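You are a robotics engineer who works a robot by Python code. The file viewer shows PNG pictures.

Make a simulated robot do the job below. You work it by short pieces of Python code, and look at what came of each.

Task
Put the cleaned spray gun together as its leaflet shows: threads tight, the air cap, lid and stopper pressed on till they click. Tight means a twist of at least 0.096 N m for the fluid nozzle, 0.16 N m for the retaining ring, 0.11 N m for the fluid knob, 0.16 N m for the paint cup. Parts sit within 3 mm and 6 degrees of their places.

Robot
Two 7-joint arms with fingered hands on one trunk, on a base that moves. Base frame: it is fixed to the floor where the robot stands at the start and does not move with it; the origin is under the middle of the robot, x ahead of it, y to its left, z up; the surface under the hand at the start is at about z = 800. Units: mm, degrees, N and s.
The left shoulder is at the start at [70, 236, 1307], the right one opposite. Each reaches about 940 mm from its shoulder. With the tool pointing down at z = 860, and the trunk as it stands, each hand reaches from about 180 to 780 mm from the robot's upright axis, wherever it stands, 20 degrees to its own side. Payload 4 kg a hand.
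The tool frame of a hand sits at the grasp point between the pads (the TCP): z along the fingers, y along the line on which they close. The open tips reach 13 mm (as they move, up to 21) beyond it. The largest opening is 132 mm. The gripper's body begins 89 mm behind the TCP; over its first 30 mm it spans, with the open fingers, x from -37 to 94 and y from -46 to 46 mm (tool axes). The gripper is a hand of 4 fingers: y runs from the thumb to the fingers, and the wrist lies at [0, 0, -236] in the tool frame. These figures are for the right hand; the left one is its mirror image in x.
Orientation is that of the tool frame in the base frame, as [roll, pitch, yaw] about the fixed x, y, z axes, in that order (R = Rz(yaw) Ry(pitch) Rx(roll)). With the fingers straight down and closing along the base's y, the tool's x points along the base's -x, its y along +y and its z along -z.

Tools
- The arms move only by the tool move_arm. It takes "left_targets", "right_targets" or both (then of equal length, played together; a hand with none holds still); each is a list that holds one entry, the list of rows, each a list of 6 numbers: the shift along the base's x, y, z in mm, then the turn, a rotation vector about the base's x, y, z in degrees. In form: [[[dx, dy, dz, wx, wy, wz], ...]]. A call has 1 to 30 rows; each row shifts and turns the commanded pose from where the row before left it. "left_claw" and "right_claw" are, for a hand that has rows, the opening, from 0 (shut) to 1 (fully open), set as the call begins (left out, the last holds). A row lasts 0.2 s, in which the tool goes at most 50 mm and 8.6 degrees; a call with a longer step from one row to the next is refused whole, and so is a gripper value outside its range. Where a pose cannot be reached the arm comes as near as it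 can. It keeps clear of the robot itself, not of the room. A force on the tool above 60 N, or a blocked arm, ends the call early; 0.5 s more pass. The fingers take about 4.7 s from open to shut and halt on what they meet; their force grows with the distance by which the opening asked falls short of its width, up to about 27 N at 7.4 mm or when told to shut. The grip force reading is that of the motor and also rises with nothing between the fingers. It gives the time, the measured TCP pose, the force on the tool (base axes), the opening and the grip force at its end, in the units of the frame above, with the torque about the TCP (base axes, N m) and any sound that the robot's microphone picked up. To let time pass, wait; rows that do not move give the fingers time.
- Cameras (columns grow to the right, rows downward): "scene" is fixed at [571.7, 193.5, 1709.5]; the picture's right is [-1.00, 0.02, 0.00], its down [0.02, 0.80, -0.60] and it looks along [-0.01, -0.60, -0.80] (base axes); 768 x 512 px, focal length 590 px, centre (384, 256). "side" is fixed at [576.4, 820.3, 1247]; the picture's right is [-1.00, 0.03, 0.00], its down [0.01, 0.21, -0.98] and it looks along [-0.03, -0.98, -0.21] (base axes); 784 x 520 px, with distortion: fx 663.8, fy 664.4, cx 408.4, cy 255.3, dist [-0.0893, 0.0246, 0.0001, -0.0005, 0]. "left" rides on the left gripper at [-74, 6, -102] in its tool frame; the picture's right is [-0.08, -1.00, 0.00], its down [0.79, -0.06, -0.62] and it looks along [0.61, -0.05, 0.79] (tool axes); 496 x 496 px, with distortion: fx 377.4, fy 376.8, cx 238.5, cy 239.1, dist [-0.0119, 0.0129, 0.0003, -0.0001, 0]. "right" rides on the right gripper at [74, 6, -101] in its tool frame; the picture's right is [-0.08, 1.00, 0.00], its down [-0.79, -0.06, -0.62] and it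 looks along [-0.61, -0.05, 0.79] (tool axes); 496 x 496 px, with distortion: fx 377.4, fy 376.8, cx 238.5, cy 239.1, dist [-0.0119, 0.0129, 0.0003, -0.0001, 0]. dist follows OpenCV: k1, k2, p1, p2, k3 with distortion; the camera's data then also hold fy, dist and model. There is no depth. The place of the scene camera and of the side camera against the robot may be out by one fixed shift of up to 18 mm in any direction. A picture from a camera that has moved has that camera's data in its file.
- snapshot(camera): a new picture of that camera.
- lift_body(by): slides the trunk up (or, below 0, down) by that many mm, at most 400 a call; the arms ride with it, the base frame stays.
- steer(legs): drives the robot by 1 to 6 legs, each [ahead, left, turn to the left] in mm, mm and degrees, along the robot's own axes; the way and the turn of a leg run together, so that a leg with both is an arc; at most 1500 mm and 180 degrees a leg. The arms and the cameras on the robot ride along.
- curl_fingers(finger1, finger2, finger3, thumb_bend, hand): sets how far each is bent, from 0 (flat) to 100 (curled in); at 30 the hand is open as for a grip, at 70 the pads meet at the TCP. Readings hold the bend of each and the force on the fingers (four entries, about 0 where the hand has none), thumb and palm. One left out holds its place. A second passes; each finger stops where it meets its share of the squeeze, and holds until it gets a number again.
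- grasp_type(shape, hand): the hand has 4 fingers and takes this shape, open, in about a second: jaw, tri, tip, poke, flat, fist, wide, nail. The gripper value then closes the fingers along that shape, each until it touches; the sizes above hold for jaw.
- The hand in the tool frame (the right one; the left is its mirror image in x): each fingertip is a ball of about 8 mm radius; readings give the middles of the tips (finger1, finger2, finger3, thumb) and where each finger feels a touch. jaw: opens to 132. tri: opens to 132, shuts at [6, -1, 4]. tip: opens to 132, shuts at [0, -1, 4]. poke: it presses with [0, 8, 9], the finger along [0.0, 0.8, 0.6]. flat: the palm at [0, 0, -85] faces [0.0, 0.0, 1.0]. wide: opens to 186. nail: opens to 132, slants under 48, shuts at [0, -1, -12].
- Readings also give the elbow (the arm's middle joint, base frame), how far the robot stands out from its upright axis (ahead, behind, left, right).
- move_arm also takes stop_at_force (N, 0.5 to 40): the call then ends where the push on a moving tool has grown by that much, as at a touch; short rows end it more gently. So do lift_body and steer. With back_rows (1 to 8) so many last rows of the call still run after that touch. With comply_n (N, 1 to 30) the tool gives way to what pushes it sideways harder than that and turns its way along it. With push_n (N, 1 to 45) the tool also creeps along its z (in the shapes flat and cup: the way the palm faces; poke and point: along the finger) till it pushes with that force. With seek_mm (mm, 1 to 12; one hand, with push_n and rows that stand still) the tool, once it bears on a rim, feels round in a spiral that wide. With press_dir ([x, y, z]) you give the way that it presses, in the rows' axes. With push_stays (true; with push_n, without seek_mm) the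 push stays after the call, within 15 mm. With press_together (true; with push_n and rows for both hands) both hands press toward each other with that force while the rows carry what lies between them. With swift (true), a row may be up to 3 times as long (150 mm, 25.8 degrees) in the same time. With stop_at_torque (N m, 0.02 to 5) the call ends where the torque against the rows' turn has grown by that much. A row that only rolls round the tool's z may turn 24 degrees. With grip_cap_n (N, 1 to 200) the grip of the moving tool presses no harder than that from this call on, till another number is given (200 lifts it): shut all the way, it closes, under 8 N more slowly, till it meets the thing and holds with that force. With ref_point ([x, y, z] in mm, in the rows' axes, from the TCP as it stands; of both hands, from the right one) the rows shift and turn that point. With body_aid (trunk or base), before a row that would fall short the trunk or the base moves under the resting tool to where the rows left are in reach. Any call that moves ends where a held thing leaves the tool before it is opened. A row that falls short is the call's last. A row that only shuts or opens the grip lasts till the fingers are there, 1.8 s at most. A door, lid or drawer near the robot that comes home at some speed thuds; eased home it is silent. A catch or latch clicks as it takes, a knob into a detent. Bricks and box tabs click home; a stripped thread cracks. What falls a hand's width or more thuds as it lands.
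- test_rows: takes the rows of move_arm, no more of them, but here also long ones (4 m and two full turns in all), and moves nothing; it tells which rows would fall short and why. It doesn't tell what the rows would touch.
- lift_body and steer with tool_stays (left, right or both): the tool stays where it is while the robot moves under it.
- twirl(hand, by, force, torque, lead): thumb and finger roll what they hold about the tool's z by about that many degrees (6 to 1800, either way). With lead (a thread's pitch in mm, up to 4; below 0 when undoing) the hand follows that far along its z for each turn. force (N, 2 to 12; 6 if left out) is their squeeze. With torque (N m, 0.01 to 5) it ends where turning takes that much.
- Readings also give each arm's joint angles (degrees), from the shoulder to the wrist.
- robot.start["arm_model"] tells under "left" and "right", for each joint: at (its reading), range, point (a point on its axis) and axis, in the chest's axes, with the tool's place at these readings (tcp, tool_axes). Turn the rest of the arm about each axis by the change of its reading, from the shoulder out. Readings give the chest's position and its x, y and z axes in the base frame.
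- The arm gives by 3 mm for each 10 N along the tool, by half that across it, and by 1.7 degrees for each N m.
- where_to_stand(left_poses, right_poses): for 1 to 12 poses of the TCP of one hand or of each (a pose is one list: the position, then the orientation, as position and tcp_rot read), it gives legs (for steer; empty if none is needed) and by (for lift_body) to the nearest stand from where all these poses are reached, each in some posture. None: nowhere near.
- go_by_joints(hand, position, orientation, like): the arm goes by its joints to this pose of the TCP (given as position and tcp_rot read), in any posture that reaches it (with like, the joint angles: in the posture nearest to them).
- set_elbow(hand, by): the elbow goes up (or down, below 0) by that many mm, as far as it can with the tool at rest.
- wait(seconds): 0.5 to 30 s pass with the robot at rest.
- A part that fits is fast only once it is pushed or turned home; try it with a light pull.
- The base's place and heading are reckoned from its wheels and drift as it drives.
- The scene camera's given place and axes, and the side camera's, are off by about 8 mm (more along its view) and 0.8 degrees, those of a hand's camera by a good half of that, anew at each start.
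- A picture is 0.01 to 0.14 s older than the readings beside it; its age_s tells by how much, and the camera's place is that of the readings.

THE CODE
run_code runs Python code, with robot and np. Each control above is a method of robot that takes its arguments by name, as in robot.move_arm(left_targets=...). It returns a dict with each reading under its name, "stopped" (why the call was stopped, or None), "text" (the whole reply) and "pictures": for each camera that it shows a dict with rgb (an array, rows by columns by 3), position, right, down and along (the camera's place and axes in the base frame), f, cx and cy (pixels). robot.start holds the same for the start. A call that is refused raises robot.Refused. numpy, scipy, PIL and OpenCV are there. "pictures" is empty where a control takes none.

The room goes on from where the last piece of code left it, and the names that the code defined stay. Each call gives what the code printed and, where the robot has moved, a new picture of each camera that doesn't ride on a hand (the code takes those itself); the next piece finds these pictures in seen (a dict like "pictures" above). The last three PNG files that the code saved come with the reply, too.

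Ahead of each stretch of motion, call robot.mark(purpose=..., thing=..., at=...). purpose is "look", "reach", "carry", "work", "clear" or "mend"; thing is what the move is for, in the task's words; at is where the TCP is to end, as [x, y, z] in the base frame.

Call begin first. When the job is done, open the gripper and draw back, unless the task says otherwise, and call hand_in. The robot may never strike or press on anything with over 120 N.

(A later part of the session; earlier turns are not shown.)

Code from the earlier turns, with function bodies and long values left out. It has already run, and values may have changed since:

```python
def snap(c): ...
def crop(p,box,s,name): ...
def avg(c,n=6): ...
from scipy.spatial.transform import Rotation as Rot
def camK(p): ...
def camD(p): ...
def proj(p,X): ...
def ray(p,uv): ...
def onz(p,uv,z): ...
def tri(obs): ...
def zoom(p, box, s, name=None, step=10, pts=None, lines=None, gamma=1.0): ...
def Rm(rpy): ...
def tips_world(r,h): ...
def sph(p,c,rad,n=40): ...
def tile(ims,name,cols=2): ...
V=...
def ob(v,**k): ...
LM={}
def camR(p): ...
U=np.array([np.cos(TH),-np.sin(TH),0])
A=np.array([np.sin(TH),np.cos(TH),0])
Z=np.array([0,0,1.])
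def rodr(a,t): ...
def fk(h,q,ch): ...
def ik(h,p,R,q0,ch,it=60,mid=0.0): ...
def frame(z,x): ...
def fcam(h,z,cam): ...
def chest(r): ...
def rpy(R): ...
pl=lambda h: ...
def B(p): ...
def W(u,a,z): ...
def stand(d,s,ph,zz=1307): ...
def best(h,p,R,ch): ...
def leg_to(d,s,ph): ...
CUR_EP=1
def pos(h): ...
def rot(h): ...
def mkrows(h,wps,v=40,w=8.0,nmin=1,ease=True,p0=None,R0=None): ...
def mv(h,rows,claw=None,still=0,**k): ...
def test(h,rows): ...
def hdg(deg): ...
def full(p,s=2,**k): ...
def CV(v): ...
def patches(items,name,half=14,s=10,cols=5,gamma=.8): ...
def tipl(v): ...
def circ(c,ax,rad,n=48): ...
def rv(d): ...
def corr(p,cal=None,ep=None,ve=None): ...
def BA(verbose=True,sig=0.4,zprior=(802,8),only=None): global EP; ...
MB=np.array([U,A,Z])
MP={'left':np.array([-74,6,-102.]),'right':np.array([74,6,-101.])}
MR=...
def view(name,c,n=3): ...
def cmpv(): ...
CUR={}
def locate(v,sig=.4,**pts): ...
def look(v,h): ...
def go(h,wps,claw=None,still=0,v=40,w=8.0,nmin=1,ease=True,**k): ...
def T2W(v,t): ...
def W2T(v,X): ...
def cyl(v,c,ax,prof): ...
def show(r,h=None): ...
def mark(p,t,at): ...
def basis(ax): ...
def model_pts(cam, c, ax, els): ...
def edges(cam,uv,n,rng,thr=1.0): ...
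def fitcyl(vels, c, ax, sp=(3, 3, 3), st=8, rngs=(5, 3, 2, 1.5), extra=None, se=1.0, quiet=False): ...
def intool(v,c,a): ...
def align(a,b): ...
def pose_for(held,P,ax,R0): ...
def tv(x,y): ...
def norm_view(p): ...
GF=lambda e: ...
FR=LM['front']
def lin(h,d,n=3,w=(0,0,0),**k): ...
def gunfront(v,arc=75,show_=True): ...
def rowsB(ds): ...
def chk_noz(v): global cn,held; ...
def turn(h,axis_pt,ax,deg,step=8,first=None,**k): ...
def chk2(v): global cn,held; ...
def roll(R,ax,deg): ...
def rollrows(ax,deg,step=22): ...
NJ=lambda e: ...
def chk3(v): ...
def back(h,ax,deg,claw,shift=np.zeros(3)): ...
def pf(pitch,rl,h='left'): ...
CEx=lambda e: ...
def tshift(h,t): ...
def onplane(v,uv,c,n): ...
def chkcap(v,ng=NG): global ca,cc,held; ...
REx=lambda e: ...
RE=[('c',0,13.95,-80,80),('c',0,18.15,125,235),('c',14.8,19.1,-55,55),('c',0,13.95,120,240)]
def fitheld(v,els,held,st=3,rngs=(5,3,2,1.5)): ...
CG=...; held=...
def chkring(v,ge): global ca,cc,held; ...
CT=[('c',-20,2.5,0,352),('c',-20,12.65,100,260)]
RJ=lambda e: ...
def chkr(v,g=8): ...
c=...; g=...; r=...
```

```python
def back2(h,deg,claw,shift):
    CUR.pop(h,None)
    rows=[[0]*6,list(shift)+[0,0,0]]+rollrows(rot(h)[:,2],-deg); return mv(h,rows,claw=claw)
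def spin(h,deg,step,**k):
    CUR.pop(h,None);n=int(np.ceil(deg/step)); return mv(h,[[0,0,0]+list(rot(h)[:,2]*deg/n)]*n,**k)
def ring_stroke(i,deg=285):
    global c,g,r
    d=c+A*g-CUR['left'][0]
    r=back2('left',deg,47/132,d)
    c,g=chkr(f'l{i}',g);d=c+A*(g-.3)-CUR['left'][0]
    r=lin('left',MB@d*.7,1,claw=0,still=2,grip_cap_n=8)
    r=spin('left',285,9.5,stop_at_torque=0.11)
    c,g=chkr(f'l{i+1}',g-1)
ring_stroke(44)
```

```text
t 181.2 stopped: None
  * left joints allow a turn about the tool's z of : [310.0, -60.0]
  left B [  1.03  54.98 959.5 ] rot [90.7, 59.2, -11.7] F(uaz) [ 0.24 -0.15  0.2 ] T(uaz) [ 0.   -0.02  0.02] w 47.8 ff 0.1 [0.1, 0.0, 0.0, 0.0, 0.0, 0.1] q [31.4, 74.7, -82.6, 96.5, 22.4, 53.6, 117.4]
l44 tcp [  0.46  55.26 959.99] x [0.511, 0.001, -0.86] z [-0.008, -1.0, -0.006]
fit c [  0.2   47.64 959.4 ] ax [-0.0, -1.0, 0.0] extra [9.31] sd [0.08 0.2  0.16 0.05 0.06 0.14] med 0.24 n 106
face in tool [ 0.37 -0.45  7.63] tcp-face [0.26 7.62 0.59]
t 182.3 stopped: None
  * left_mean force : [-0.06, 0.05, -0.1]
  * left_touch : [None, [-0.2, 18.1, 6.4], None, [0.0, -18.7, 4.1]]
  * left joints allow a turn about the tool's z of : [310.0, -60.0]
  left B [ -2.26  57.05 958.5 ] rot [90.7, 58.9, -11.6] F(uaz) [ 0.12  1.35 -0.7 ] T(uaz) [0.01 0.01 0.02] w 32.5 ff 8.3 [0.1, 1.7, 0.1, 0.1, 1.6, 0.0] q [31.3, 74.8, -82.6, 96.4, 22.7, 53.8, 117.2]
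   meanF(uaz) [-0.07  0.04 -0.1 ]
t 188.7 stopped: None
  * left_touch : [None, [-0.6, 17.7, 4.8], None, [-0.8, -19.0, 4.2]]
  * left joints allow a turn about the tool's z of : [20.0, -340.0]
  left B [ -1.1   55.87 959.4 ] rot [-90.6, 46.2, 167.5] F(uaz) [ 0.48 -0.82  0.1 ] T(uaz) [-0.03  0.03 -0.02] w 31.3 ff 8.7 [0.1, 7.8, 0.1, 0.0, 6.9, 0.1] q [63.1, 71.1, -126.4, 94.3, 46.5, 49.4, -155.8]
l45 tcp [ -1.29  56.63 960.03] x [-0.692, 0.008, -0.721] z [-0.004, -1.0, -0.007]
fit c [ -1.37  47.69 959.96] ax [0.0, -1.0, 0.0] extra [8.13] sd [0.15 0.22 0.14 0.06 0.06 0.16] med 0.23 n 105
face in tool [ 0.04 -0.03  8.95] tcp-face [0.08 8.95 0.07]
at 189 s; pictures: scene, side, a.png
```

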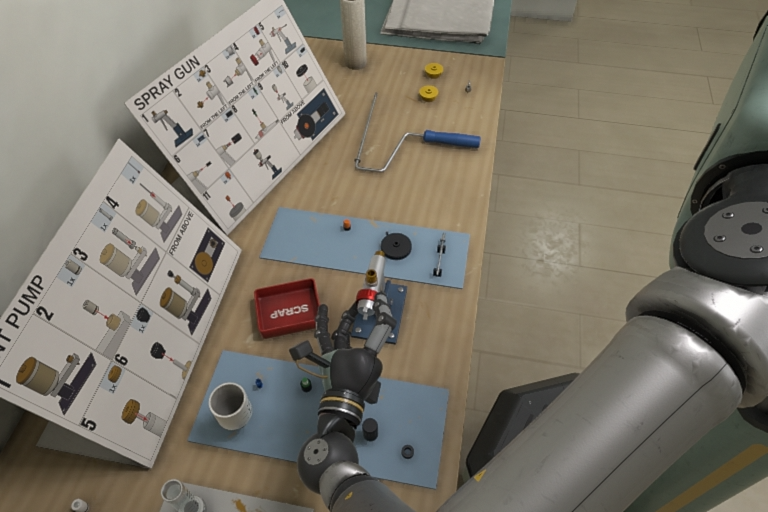

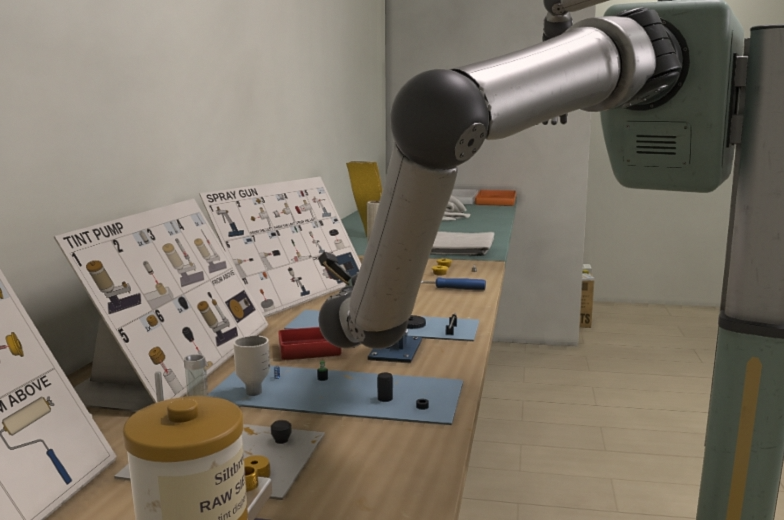

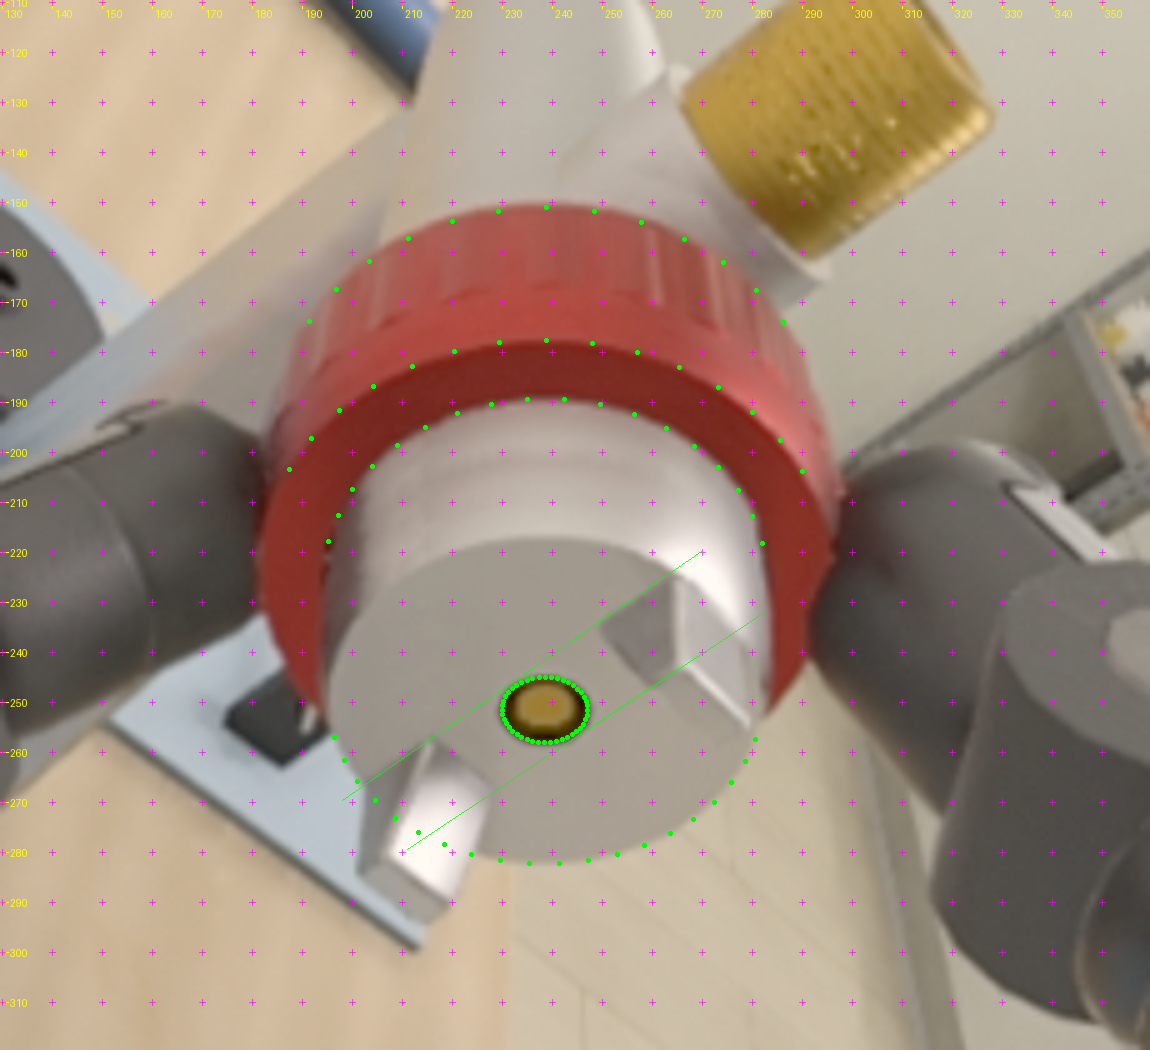

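```python
def ring_stroke(i,deg=285):
    global c,g,r
    d=c+A*(g-.6)-CUR['left'][0]
    r=back2('left',deg,46/132,d)
    r=lin('left',(0,0,0),1,claw=0,still=1,grip_cap_n=8)
    r=spin('left',285,9.5,stop_at_torque=0.11)
    c,g=chkr(f'l{i}',g-1)
for i in (46,47):
    ring_stroke(i)
    if r['stopped'] or (MB@r['left_ft_torque'])[1]>.08: break
```

```text
t 193.4 stopped: None
  * left joints allow a turn about the tool's z of : [310.0, -60.0]
  left B [ -1.25  56.14 959.2 ] rot [91.0, 59.2, -11.0] F(uaz) [-0.18 -0.14 -0.1 ] T(uaz) [ 0.   -0.02  0.01] w 45.2 ff 0.1 [0.0, 0.1, 0.0, 0.0, 0.0, 0.1] q [31.7, 75.0, -83.3, 96.9, 23.0, 52.9, 117.4]
t 195.1 stopped: None
  * left_mean force : [0.6, -0.39, 0.13]
  * left_touch : [None, [0.0, 19.2, 4.9], None, [-2.4, -18.1, 3.2]]
  * left joints allow a turn about the tool's z of : [310.0, -60.0]
  left B [ -0.95  54.67 957.6 ] rot [91.0, 58.9, -11.1] F(uaz) [ 1.95 -1.02  0.3 ] T(uaz) [-0.03 -0.05  0.02] w 32.8 ff 7.6 [0.1, 8.0, 0.0, 0.1, 7.1, 0.0] q [31.9, 74.9, -83.4, 96.8, 22.9, 53.0, 117.1]
   meanF(uaz) [ 0.67 -0.26  0.13]
t 201.7 stopped: None
  * left_touch : [None, [0.7, 17.9, 5.9], None, [-0.7, -19.6, 3.3]]
  * left joints allow a turn about the tool's z of : [20.0, -340.0]
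  left B [ -0.95  54.67 958.1 ] rot [-90.9, 46.4, 167.5] F(uaz) [ 1.65 -2.51  1.  ] T(uaz) [-0.    0.02  0.01] w 30.8 ff 8.2 [0.0, 7.1, 0.0, 0.0, 6.8, 0.0] q [63.5, 71.2, -126.6, 94.7, 45.9, 48.9, -156.3]
l46 tcp [ -0.85  54.99 959.01] x [-0.69, 0.008, -0.724] z [-0.0, -1.0, -0.011]
fit c [ -1.6   47.39 958.85] ax [0.0, -1.0, 0.0] extra [7.11] sd [0.15 0.22 0.14 0.05 0.06 0.16] med 0.24 n 108
face in tool [ 0.57 -0.49  7.6 ] tcp-face [0.75 7.59 0.16]
t 206.2 stopped: None
  * left joints allow a turn about the tool's z of : [310.0, -60.0]
  left B [ -1.63  54.02 959.5 ] rot [91.5, 59.1, -10.8] F(uaz) [0.35 0.28 0.2 ] T(uaz) [ 0.05  0.   -0.01] w 46.3 ff 0.2 [0.1, 0.0, 0.0, 0.0, 0.0, 0.1] q [31.1, 74.9, -82.3, 97.0, 21.7, 52.9, 116.7]
t 207.9 stopped: None
  * left_mean force : [0.22, -0.22, 0.44]
  * left_touch : [None, [-1.3, 18.7, 5.1], None, [0.8, -18.3, 2.3]]
  * left joints allow a turn about the tool's z of : [310.0, -60.0]
  left B [ -1.35  53.67 959.8 ] rot [91.4, 59.1, -10.9] F(uaz) [ 0.48 -0.82  0.4 ] T(uaz) [-0.04  0.04  0.01] w 33.1 ff 7.3 [0.0, 7.1, 0.0, 0.0, 6.2, 0.1] q [31.0, 74.8, -82.3, 97.0, 22.0, 52.9, 116.7]
   meanF(uaz) [ 0.26 -0.17  0.44]
t 214.1 stopped: stopped in row 27 (left hand): the torque grew by the amount asked; the commanded pose is now the measured one
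  * left_touch : [None, [-1.2, 17.6, 5.3], None, [1.7, -19.1, 2.9]]
  * left joints allow a turn about the tool's z of : [60.0, -300.0]
  * stopped in row 27 (left hand) : the torque grew by the amount asked; the commanded pose is now the measured one
  left B [ -1.72  54.   959.8 ] rot [-90.8, 5.4, 167.8] F(uaz) [ 0.16 -0.78  0.  ] T(uaz) [-0.02  0.04  0.  ] w 34.1 ff 8.4 [0.0, 6.7, 0.0, 0.0, 6.9, 0.0] q [60.5, 72.4, -121.6, 95.7, 41.8, 49.5, -117.5]
l47 tcp [ -1.66  53.9  960.13] x [-0.996, 0.005, -0.093] z [-0.004, -1.0, -0.015]
fit c [ -0.45  48.15 960.27] ax [0.001, -1.0, 0.0] extra [6.84] sd [0.2  0.23 0.03 0.07 0.05 0.16] med 0.23 n 103
face in tool [-1.26 -0.11  5.75] tcp-face [-1.22  5.76 -0.14]
at 214 s; pictures: scene, side, a.png
```

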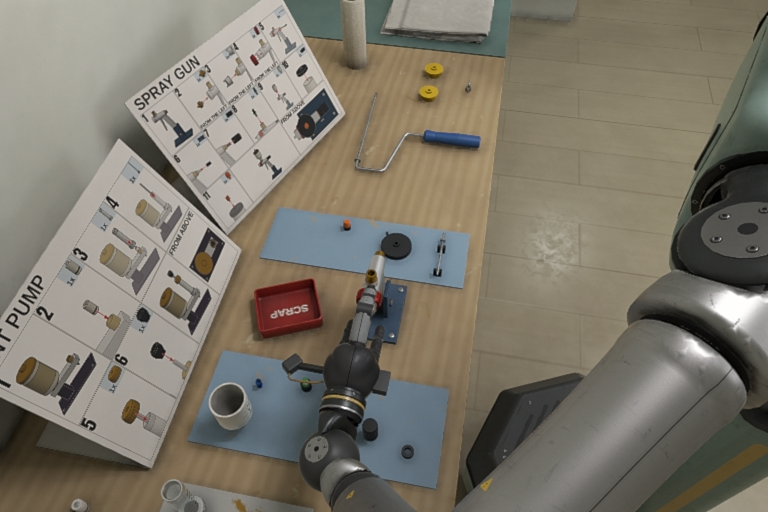

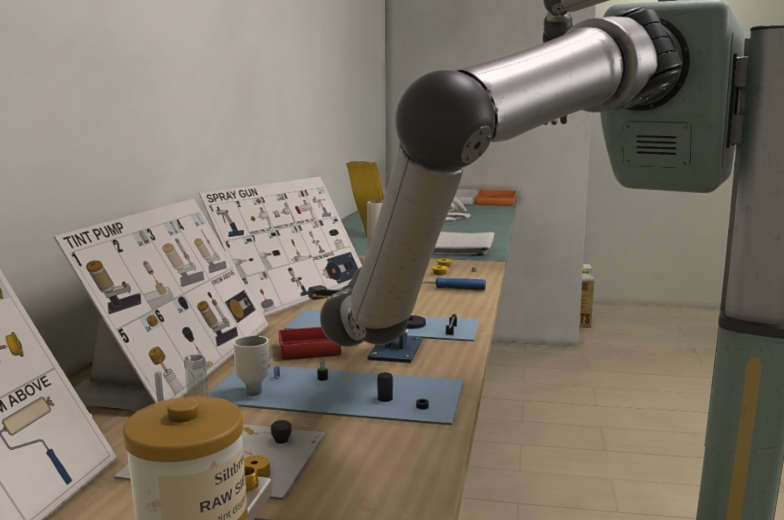

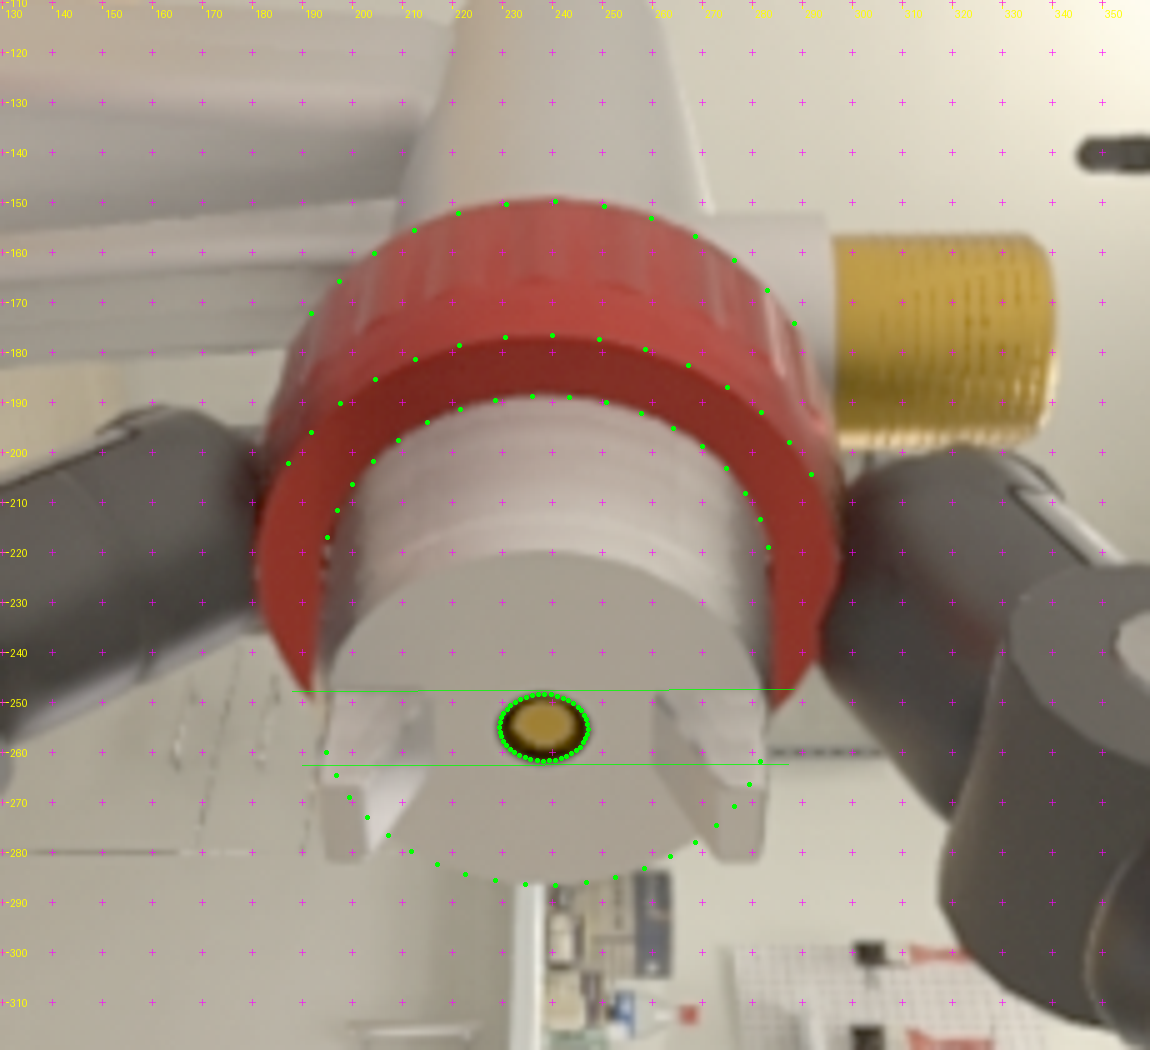

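```python
CUR.clear()
r=mv('left',[[0]*6]+[[0,0,0]+list(-A*1)]*9,claw=0,grip_cap_n=16,stop_at_torque=0.21)
```

```text
t 217.1 stopped: None
  * left_touch : [None, [-0.6, 18.9, 5.2], None, [0.9, -18.9, 3.0]]
  * left joints allow a turn about the tool's z of : [50.0, -310.0]
  left B [ -1.57  53.72 960.  ] rot [-90.8, 13.7, 167.9] F(uaz) [-0.81  0.44  0.6 ] T(uaz) [0.02 0.27 0.01] w 33.3 ff 15.8 [0.0, 15.4, 0.1, 0.1, 15.9, 0.0] q [60.9, 72.1, -122.4, 95.5, 42.6, 49.3, -125.6]
at 217 s; pictures: scene, side
```

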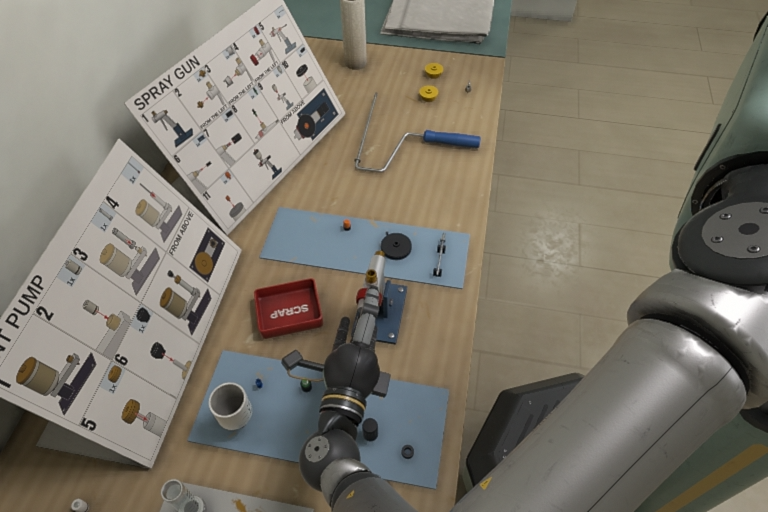

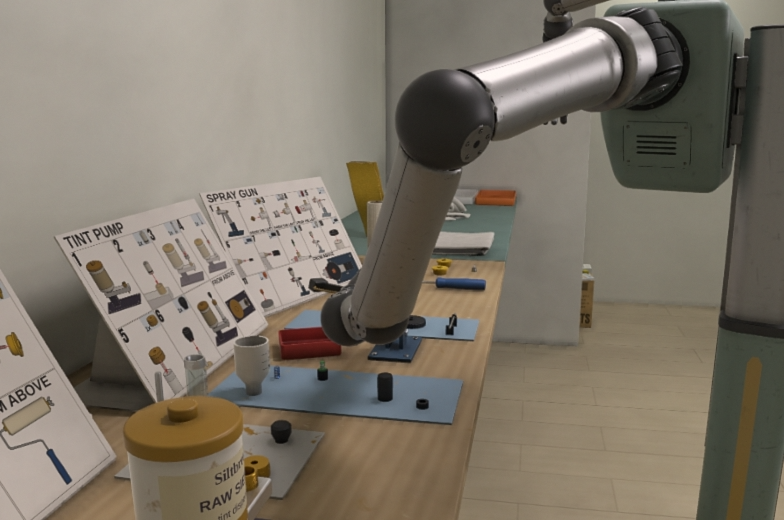

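```python
def fake(h,p,R):
    q=dict(V['l9' if h=='left' else 'r1']);q.update(tcp=p,Rt=R,position=p+R@MP[h],_R=MR[h]@R.T,ep=CUR_EP);return corr(q)
H=tri([(CV('r0'),(397.3,177.8)),(CV('l2'),(261.5,222)),(CV('l1'),(27.5,38))]);print(B(H[0]),H[1]);H=W(-.3,B(H[0])[1],959.77)
zL=np.array([.62,-.5,-.6])@MB;LP=(W(-130,45,958),fcam('left',zL,np.array([-.7,.2,-.7])@MB))
fc=fake('left',*LP);print(B(fc['position']),proj(fc,[H,H-A*100,FR]))
wl=[(FR+A*52,roll(rot('left'),-A,-10)),(W(-70,115,965),pf(18,110)),LP]
test('left',mkrows('left',wl));print(Rot.from_matrix(LP[1]@pf(18,110).T).as_rotvec(degrees=True))
def tiltf(t): z=-Z*np.cos(np.radians(t))+A*np.sin(np.radians(t));return fcam('right',z,-A)
ch=chest(r)
for t in (0,25,35):
  for n,p in (('pre',W(-91,-235,930)),('pick',W(-91,-205,824)),('h0',H-A*110),('h1',H-A*12)):
    print(t,n,best('right',p,tiltf(t),ch))
tile([zoom(V['l1'],(175,35,275,90),12,step=5),zoom(V['r0'],(235,20,335,75),12,step=5)],'a.png',1)
tile([zoom(V['l1'],(0,15,55,70),10,step=5),zoom(V['r0'],(380,150,435,205),10,step=5)],'b.png',2)
```

```text
[ -0.64 -38.75 962.34] [[1.0, -0.6], [0.3, 0.7], [0.7, -0.8]]
[-236.26   98.29  962.71] [[213.25 232.42]
 [114.06 203.78]
 [328.11 265.61]]
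22 rows: left hand would fall short: row 19, 20, 21, 22 (row 19: joint 4 at its end (1 is at the shoulder); short by 8.0 mm and 5.0 degrees; the last pose is in reach with the trunk moved by 100.0 mm; with body_aid the robot looks for a place from which the rows are in reach)
left fingertips at the last pose, as now bent (base frame): [[401.0, -311.0, 954.0], [449.0, -280.0, 960.0], [426.0, -324.0, 990.0], [479.0, -242.0, 950.0]]
[10.7  37.9  66.09]
0 pre [ 103.   17. -120.  106.  -62.    6.  -23.] e0 m22 el[-236. -442. 1373.]
0 pick [  86.   12. -118.   94.  -62.   -5.  -28.] e0 m22 el[-217. -418. 1273.]
0 h0 [ 105.   -2. -118.   82.  -63.   18.  -25.] e0 m21 el[-193. -334. 1381.]
0 h1 [ 103.  -16. -116.   72.  -65.   21.  -20.] e0 m7 el[-182. -254. 1369.]
25 pre [  91.   36. -109.  104.  -54.   14.  -42.] e0 m30 el[-308. -531. 1306.]
25 pick [  77.   30. -108.   94.  -50.    6.  -48.] e0 m34 el[-290. -502. 1228.]
25 h0 [  95.   16. -110.   86.  -52.   22.  -36.] e0 m32 el[-229. -440. 1329.]
25 h1 [  92.    6. -105.   82.  -54.   17.  -29.] e0 m29 el[-199. -380. 1315.]
35 pre [  86.   41. -106.  101.  -50.   21.  -48.] e0 m34 el[-332. -546. 1283.]
35 pick [  73.   34. -106.   90.  -45.   15.  -55.] e0 m39 el[-311. -515. 1213.]
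35 h0 [  91.   22. -107.   85.  -47.   27.  -40.] e0 m37 el[-246. -466. 1303.]
35 h1 [  87.   12. -101.   83.  -49.   19.  -34.] e0 m35 el[-214. -414. 1283.]
at 217 s; pictures: scene, side, a.png, b.png
```

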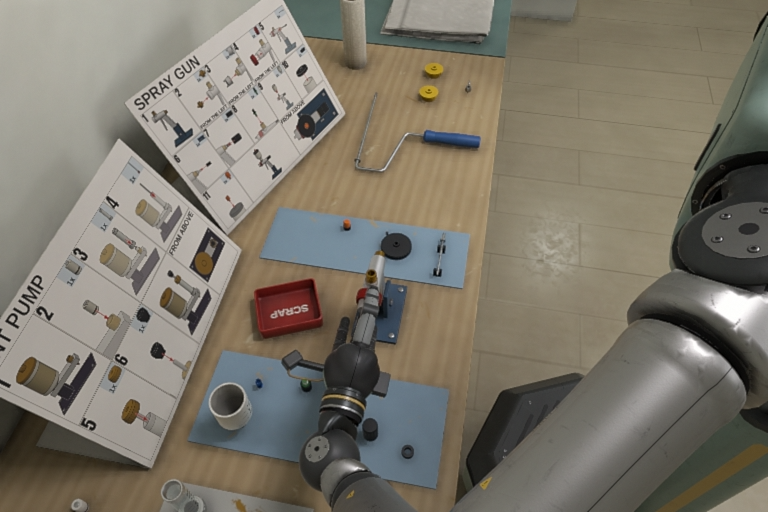

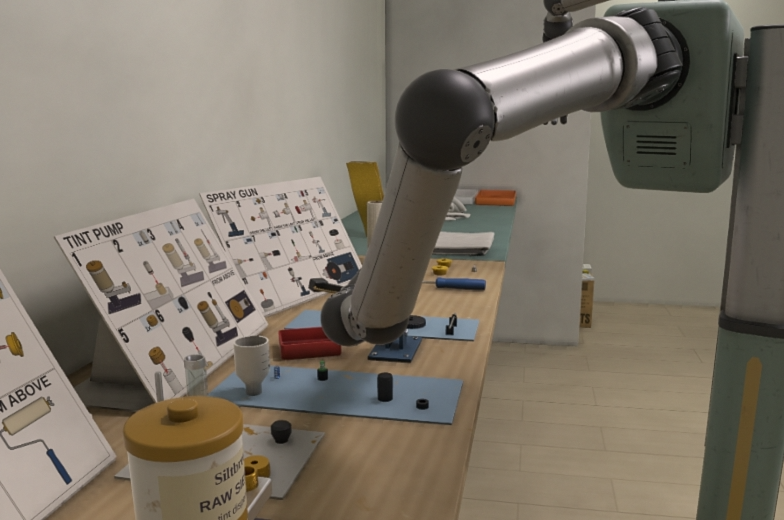

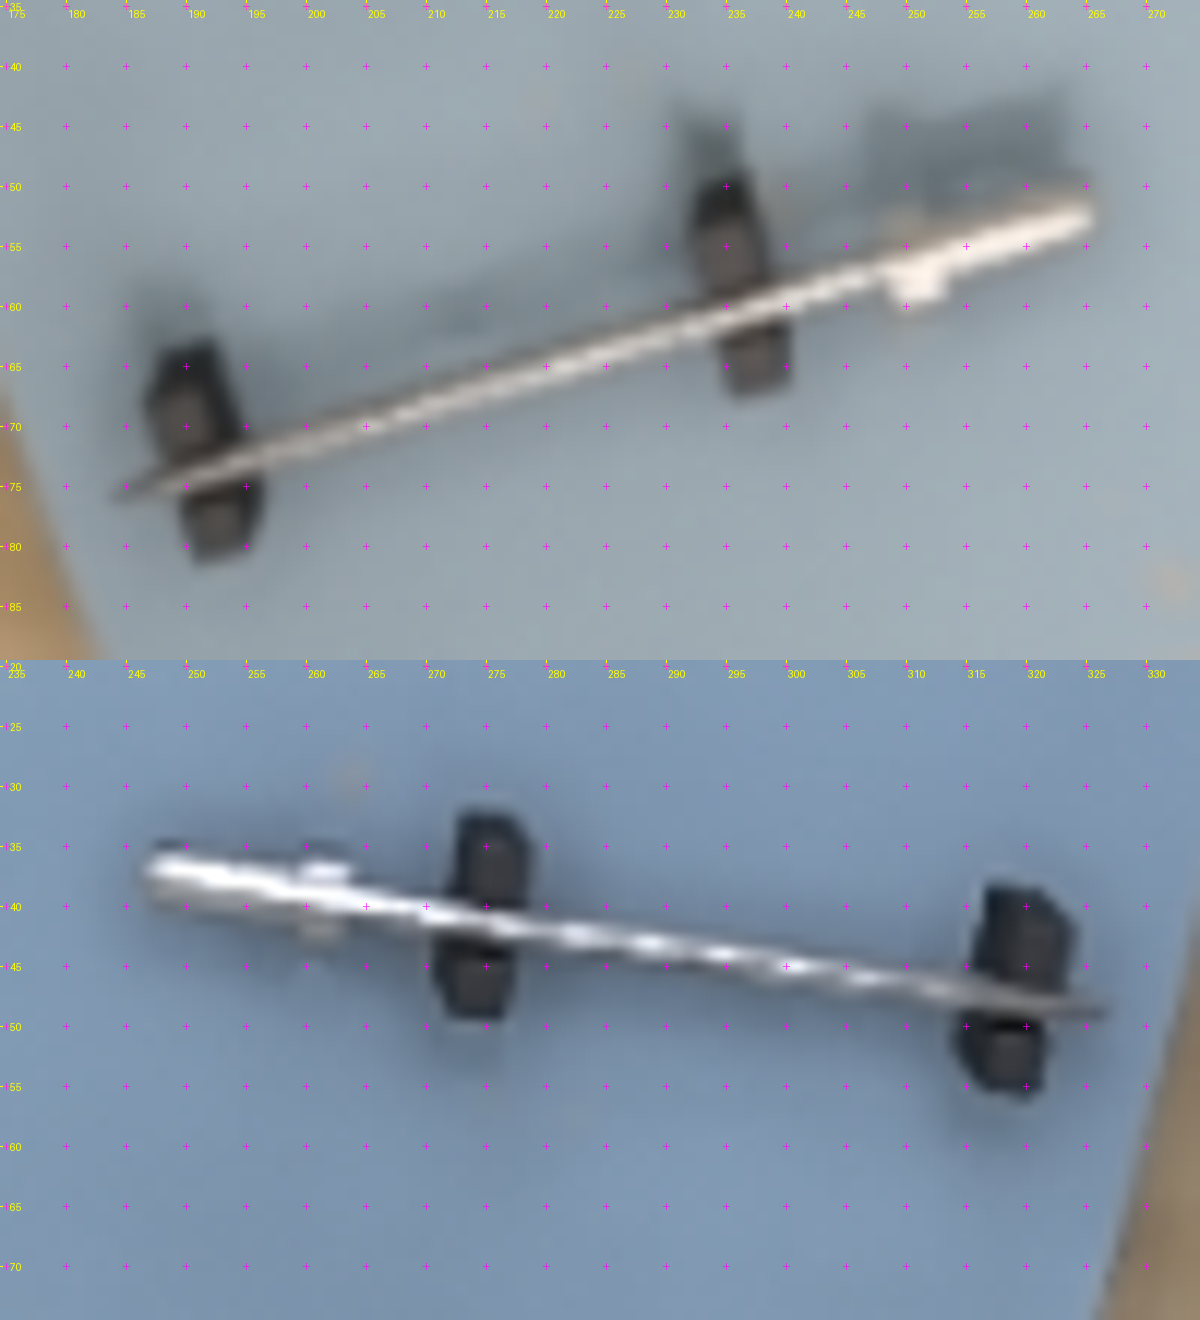

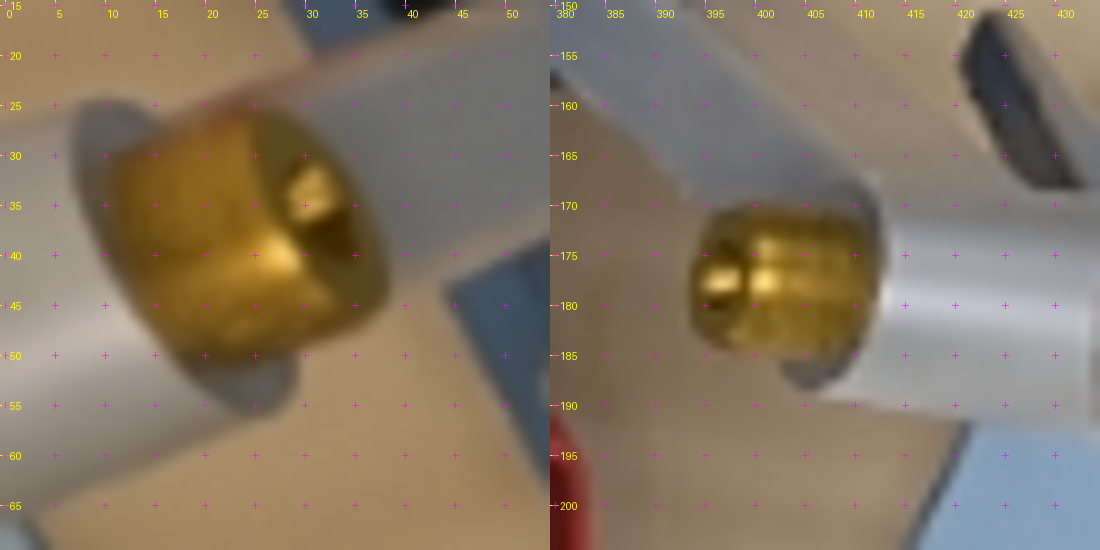

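```python
ob('l1',rear=(31.5,36));ob('r0',rear=(396.3,177.8));LM['rear']=tri([(CV('l1'),(31.5,36)),(CV('r0'),(396.3,177.8))])[0];print(B(LM['rear']))
zL=np.array([.55,-.83,-.12])@MB;LP=(W(-105,75,962),fcam('left',zL,-U))
fc=fake('left',*LP);print(B(fc['position']),proj(fc,[H,H-A*100,FR]))
wl=[(FR+A*52,roll(rot('left'),-A,-10)),(W(-55,112,962),pf(4,95)),LP]
t=test('left',mkrows('left',wl))
if 'every row' in t:
    mark('clear','retaining ring',LP[0])
    r=mv('left',[[0]*6]+mkrows('left',wl[:1],v=15),claw=56/132)
    r=go('left',wl[1:],claw=1,w=8.4)
    look('l48','left')
    full(V['l48'],2.5,name='a.png',pts=proj(CV('l48'),[LM[n] for n in LM]))
```

```text
[ -0.58 -42.04 963.96]
[-216.45  115.05  973.34] [[214.58 123.67]
 [203.74  11.68]
 [226.28 244.52]]
26 rows: every row is in reach
left fingertips at the last pose, as now bent (base frame): [[469.0, -257.0, 1035.0], [493.0, -243.0, 985.0], [511.0, -241.0, 1040.0], [494.0, -234.0, 936.0]]
t 219.8 stopped: None
  * left joints allow a turn about the tool's z of : [70.0, -300.0]
  left B [ -0.63  98.47 960.  ] rot [-90.7, 4.6, 167.9] F(uaz) [-0.36  0.23  0.5 ] T(uaz) [ 0.    0.   -0.02] w 55.6 ff 0.1 [0.0, 0.0, 0.1, 0.0, 0.1, 0.0] q [56.6, 75.2, -119.2, 92.0, 46.0, 55.2, -113.1]
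t 225.1 stopped: None
  * left joints allow a turn about the tool's z of : [200.0, -130.0]
  left B [-104.5    75.86  962.1 ] rot [97.1, -4.1, 21.1] F(uaz) [-0.49  0.41  0.3 ] T(uaz) [-0.04 -0.02 -0.03] w 131.9 ff 0.1 [0.0, 0.1, 0.0, 0.0, 0.0, 0.1] q [31.4, 81.8, -118.9, 128.9, 59.1, 14.8, 34.5]
l48 tcp [-104.28   75.1   961.88] x [0.837, 0.542, 0.072] z [0.547, -0.828, -0.123]
at 225 s; pictures: scene, side, a.png
```

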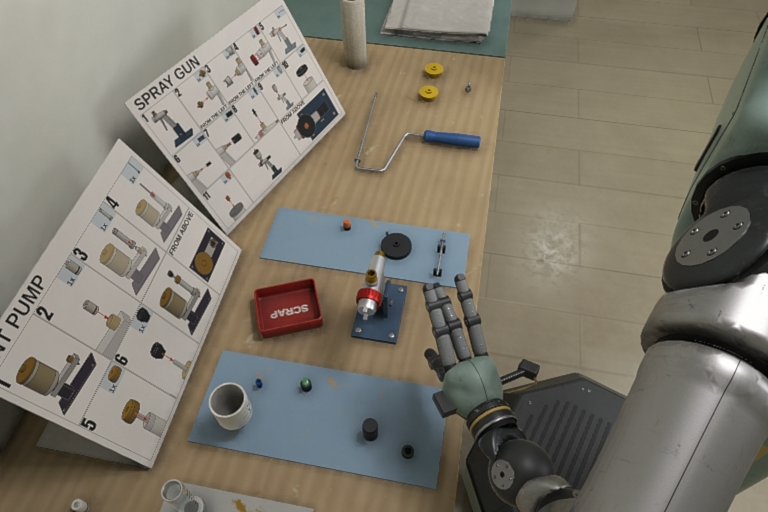

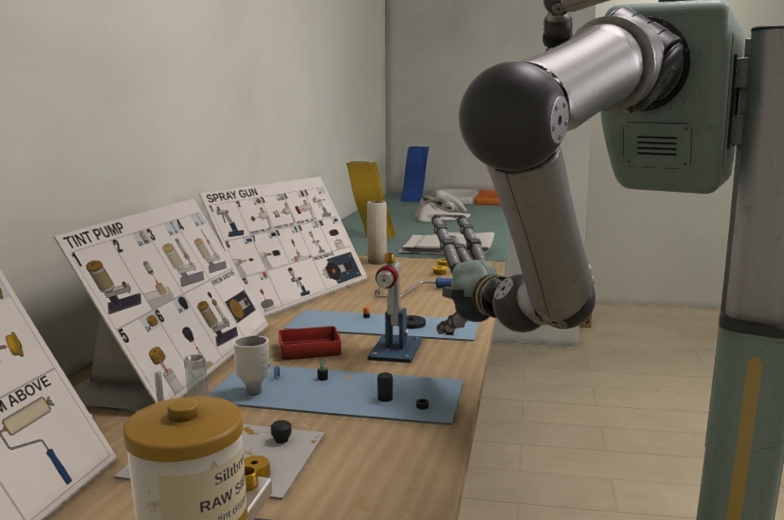

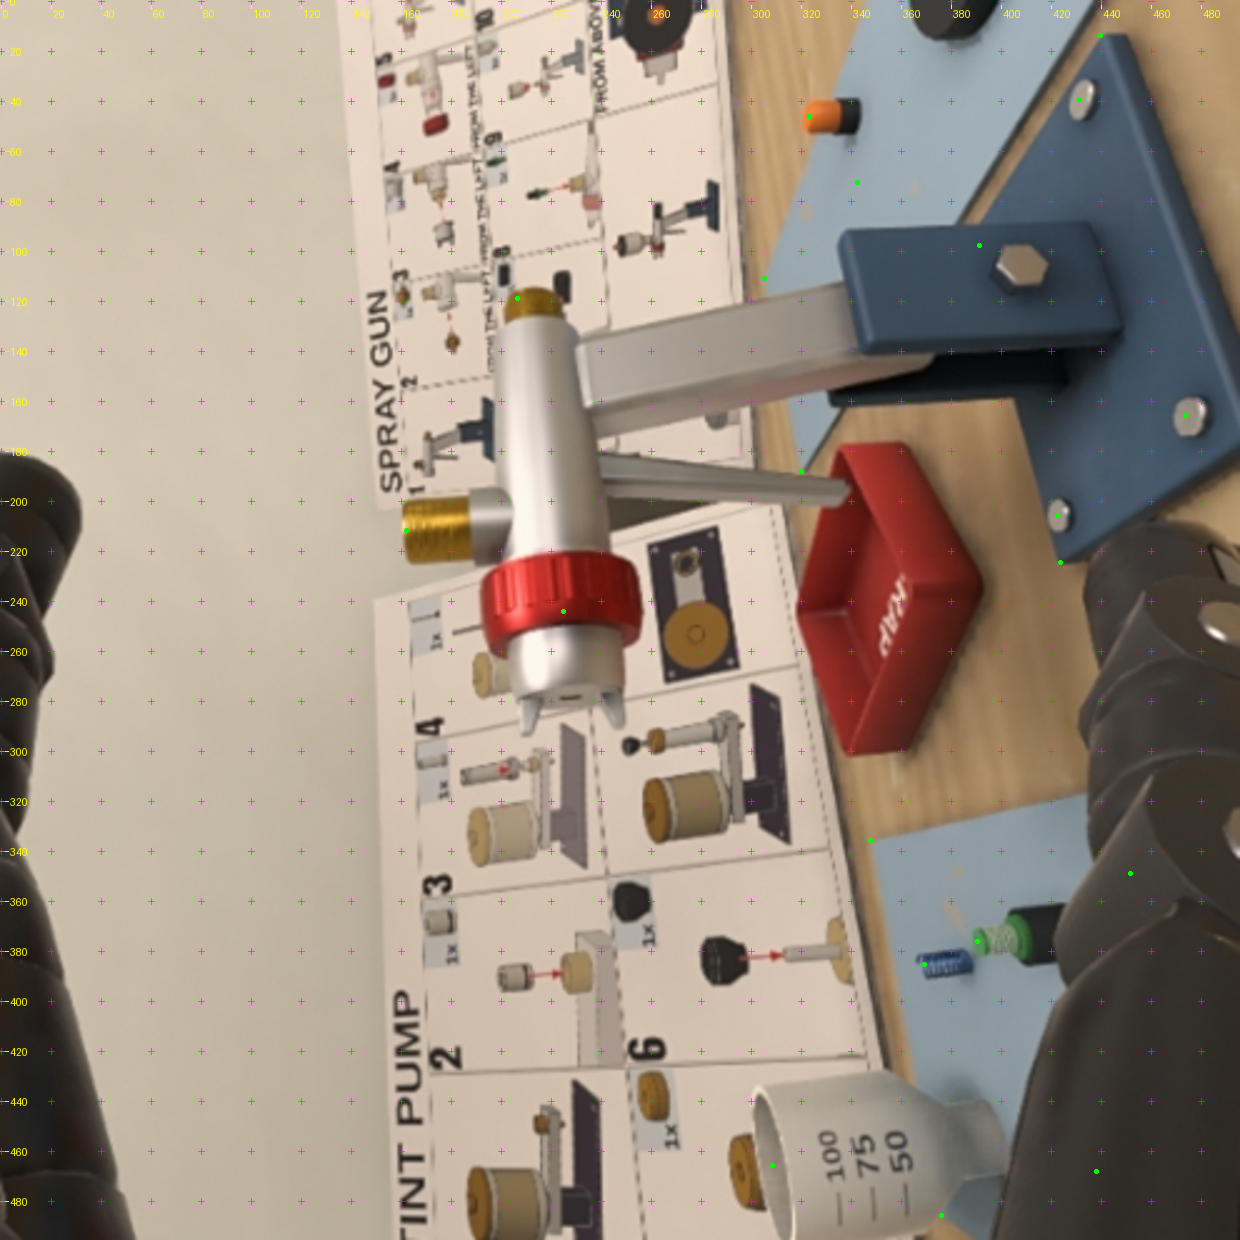

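```python
RN=tiltf(30)
mark('reach','needle',W(-91,-207,824))
r=show(robot.grasp_type(shape='tip',hand='right'),'right')
p=W(-80,-250,945)
q=ik('right',p,RN,[88,38,-108,102,-52,18,-45],chest(r),60,1);print(q[:3])
r=show(robot.go_by_joints(hand='right',position=p.tolist(),orientation=rpy(RN).tolist(),like=q[0].tolist()),'right')
look('r2','right')
full(V['r2'],2.5,name='a.png',pts=proj(CV('r2'),[LM[n] for n in LM]))
patches([('l48',n) for n in ['pl_FL','pl_BR','bolt_FR','bolt_BR','bolt_FL','stop','inlet','mR_fl','mL_fr','fil_top','spr_top']]+[('l48',(213,120))],'b.png',cols=4)
```

```text
t 226.0 stopped: None
  right B [-292.42 -663.8  1217.7 ] rot [179.8, -0.1, 148.1] F(uaz) [-0.11 -0.94  0.6 ] T(uaz) [ 0.01  0.   -0.02] w 131.9 ff 0.0 [0.1, 0.0, 0.0, 0.1, 0.0, 0.1] q [-6.7, 139.6, -5.7, 97.3, -66.2, 46.7, 18.2]
(array([  88.48,   39.6 , -103.65,   99.44,  -56.  ,   19.47,  -47.68]), np.float64(3.350916669836251e-13), np.float64(27.99589978214067))
t 231.2 stopped: None
  right B [ -79.58 -250.38  945.  ] rot [179.8, 30.0, -102.3] F(uaz) [ 0.72  0.97 -0.7 ] T(uaz) [ 0.02 -0.01  0.02] w 131.9 ff 0.1 [0.0, 0.1, 0.0, 0.0, 0.0, 0.1] q [88.7, 39.8, -103.6, 100.4, -55.9, 19.0, -46.6]
r2 tcp [ -79.51 -250.65  945.13] x [-0.007, -0.866, -0.5] z [-0.0, 0.5, -0.866]
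at 231 s; pictures: scene, side, a.png, b.png
```

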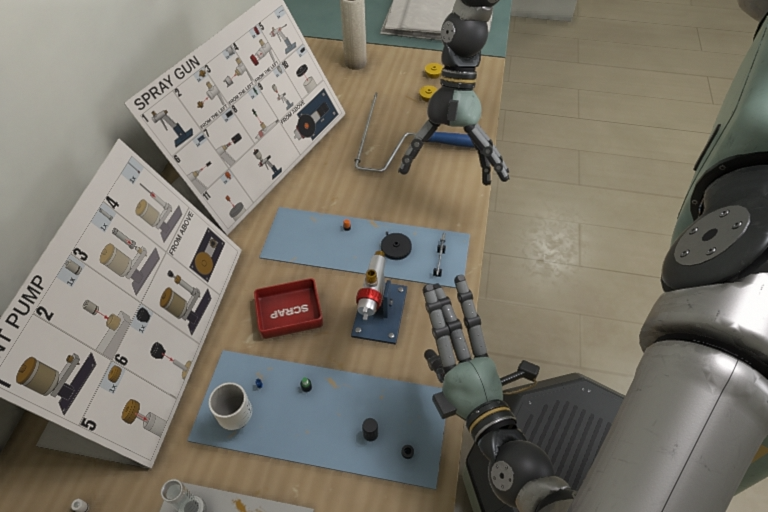

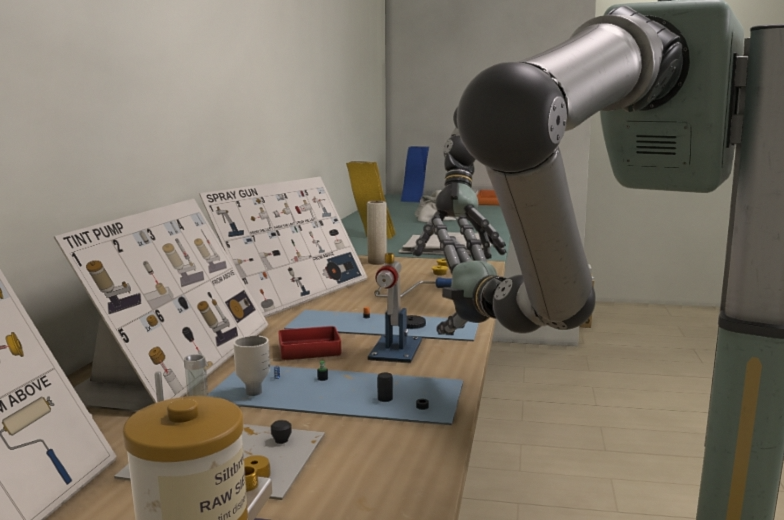

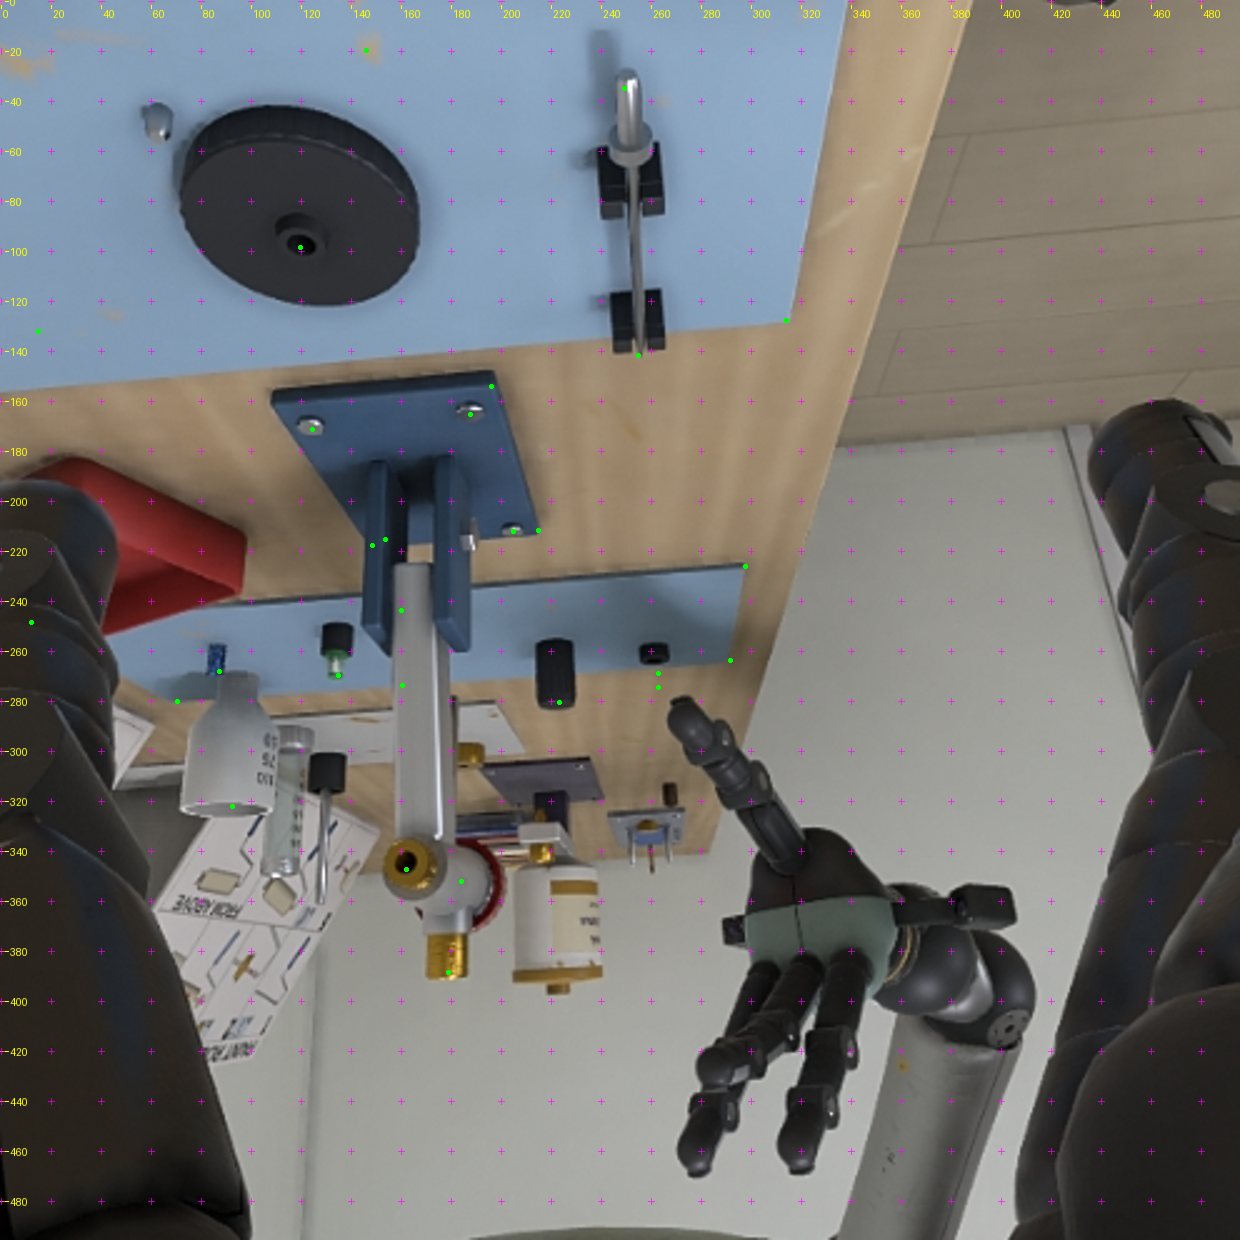

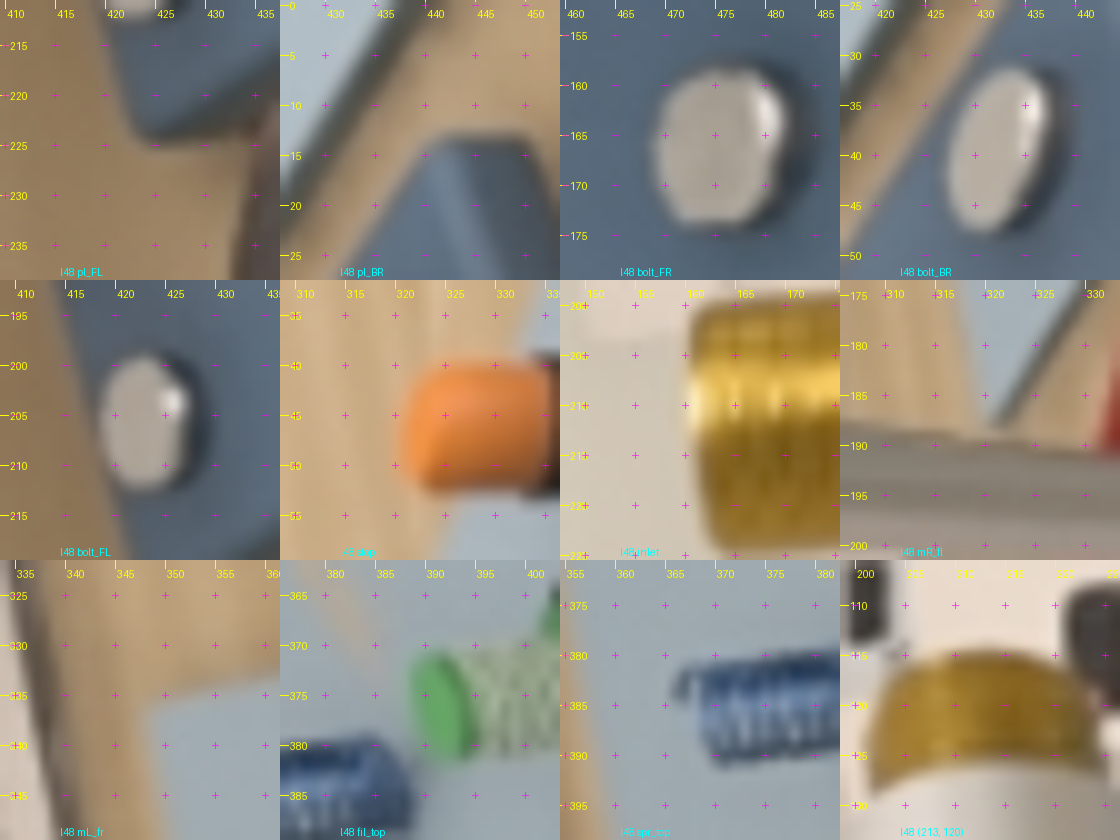

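```python
patches([('r2',n) for n in ['st2','lid','ntip','nend','mR_nl','bolt_BL','bolt_BR','bolt_FR','mL_nr','mL_nl','fil_top','knob_top','rear','inlet','spr_top']],'a.png',cols=5)
view('sc2','scene');tr=T2W('r2',V['r2']['tips']);tl=T2W('l48',V['l48']['tips']);print(proj(CV('sc2'),tr),proj(CV('r2'),tl))
tile([zoom(V['sc2'],(390,140,520,195),10,lines=[sph(CV('sc2'),c,8) for c in tr],gamma=.6),zoom(V['r2'],(260,410,340,480),9,lines=[sph(CV('r2'),c,8) for c in tl],gamma=.6)],'b.png',1)
```

```text
[[503.16 170.75]
 [486.19 181.22]
 [503.83 177.69]
 [403.62 169.73]] [[316.99 455.94]
 [285.49 424.69]
 [278.42 456.58]
 [274.4  286.16]]
at 231 s; pictures: a.png, b.png
```

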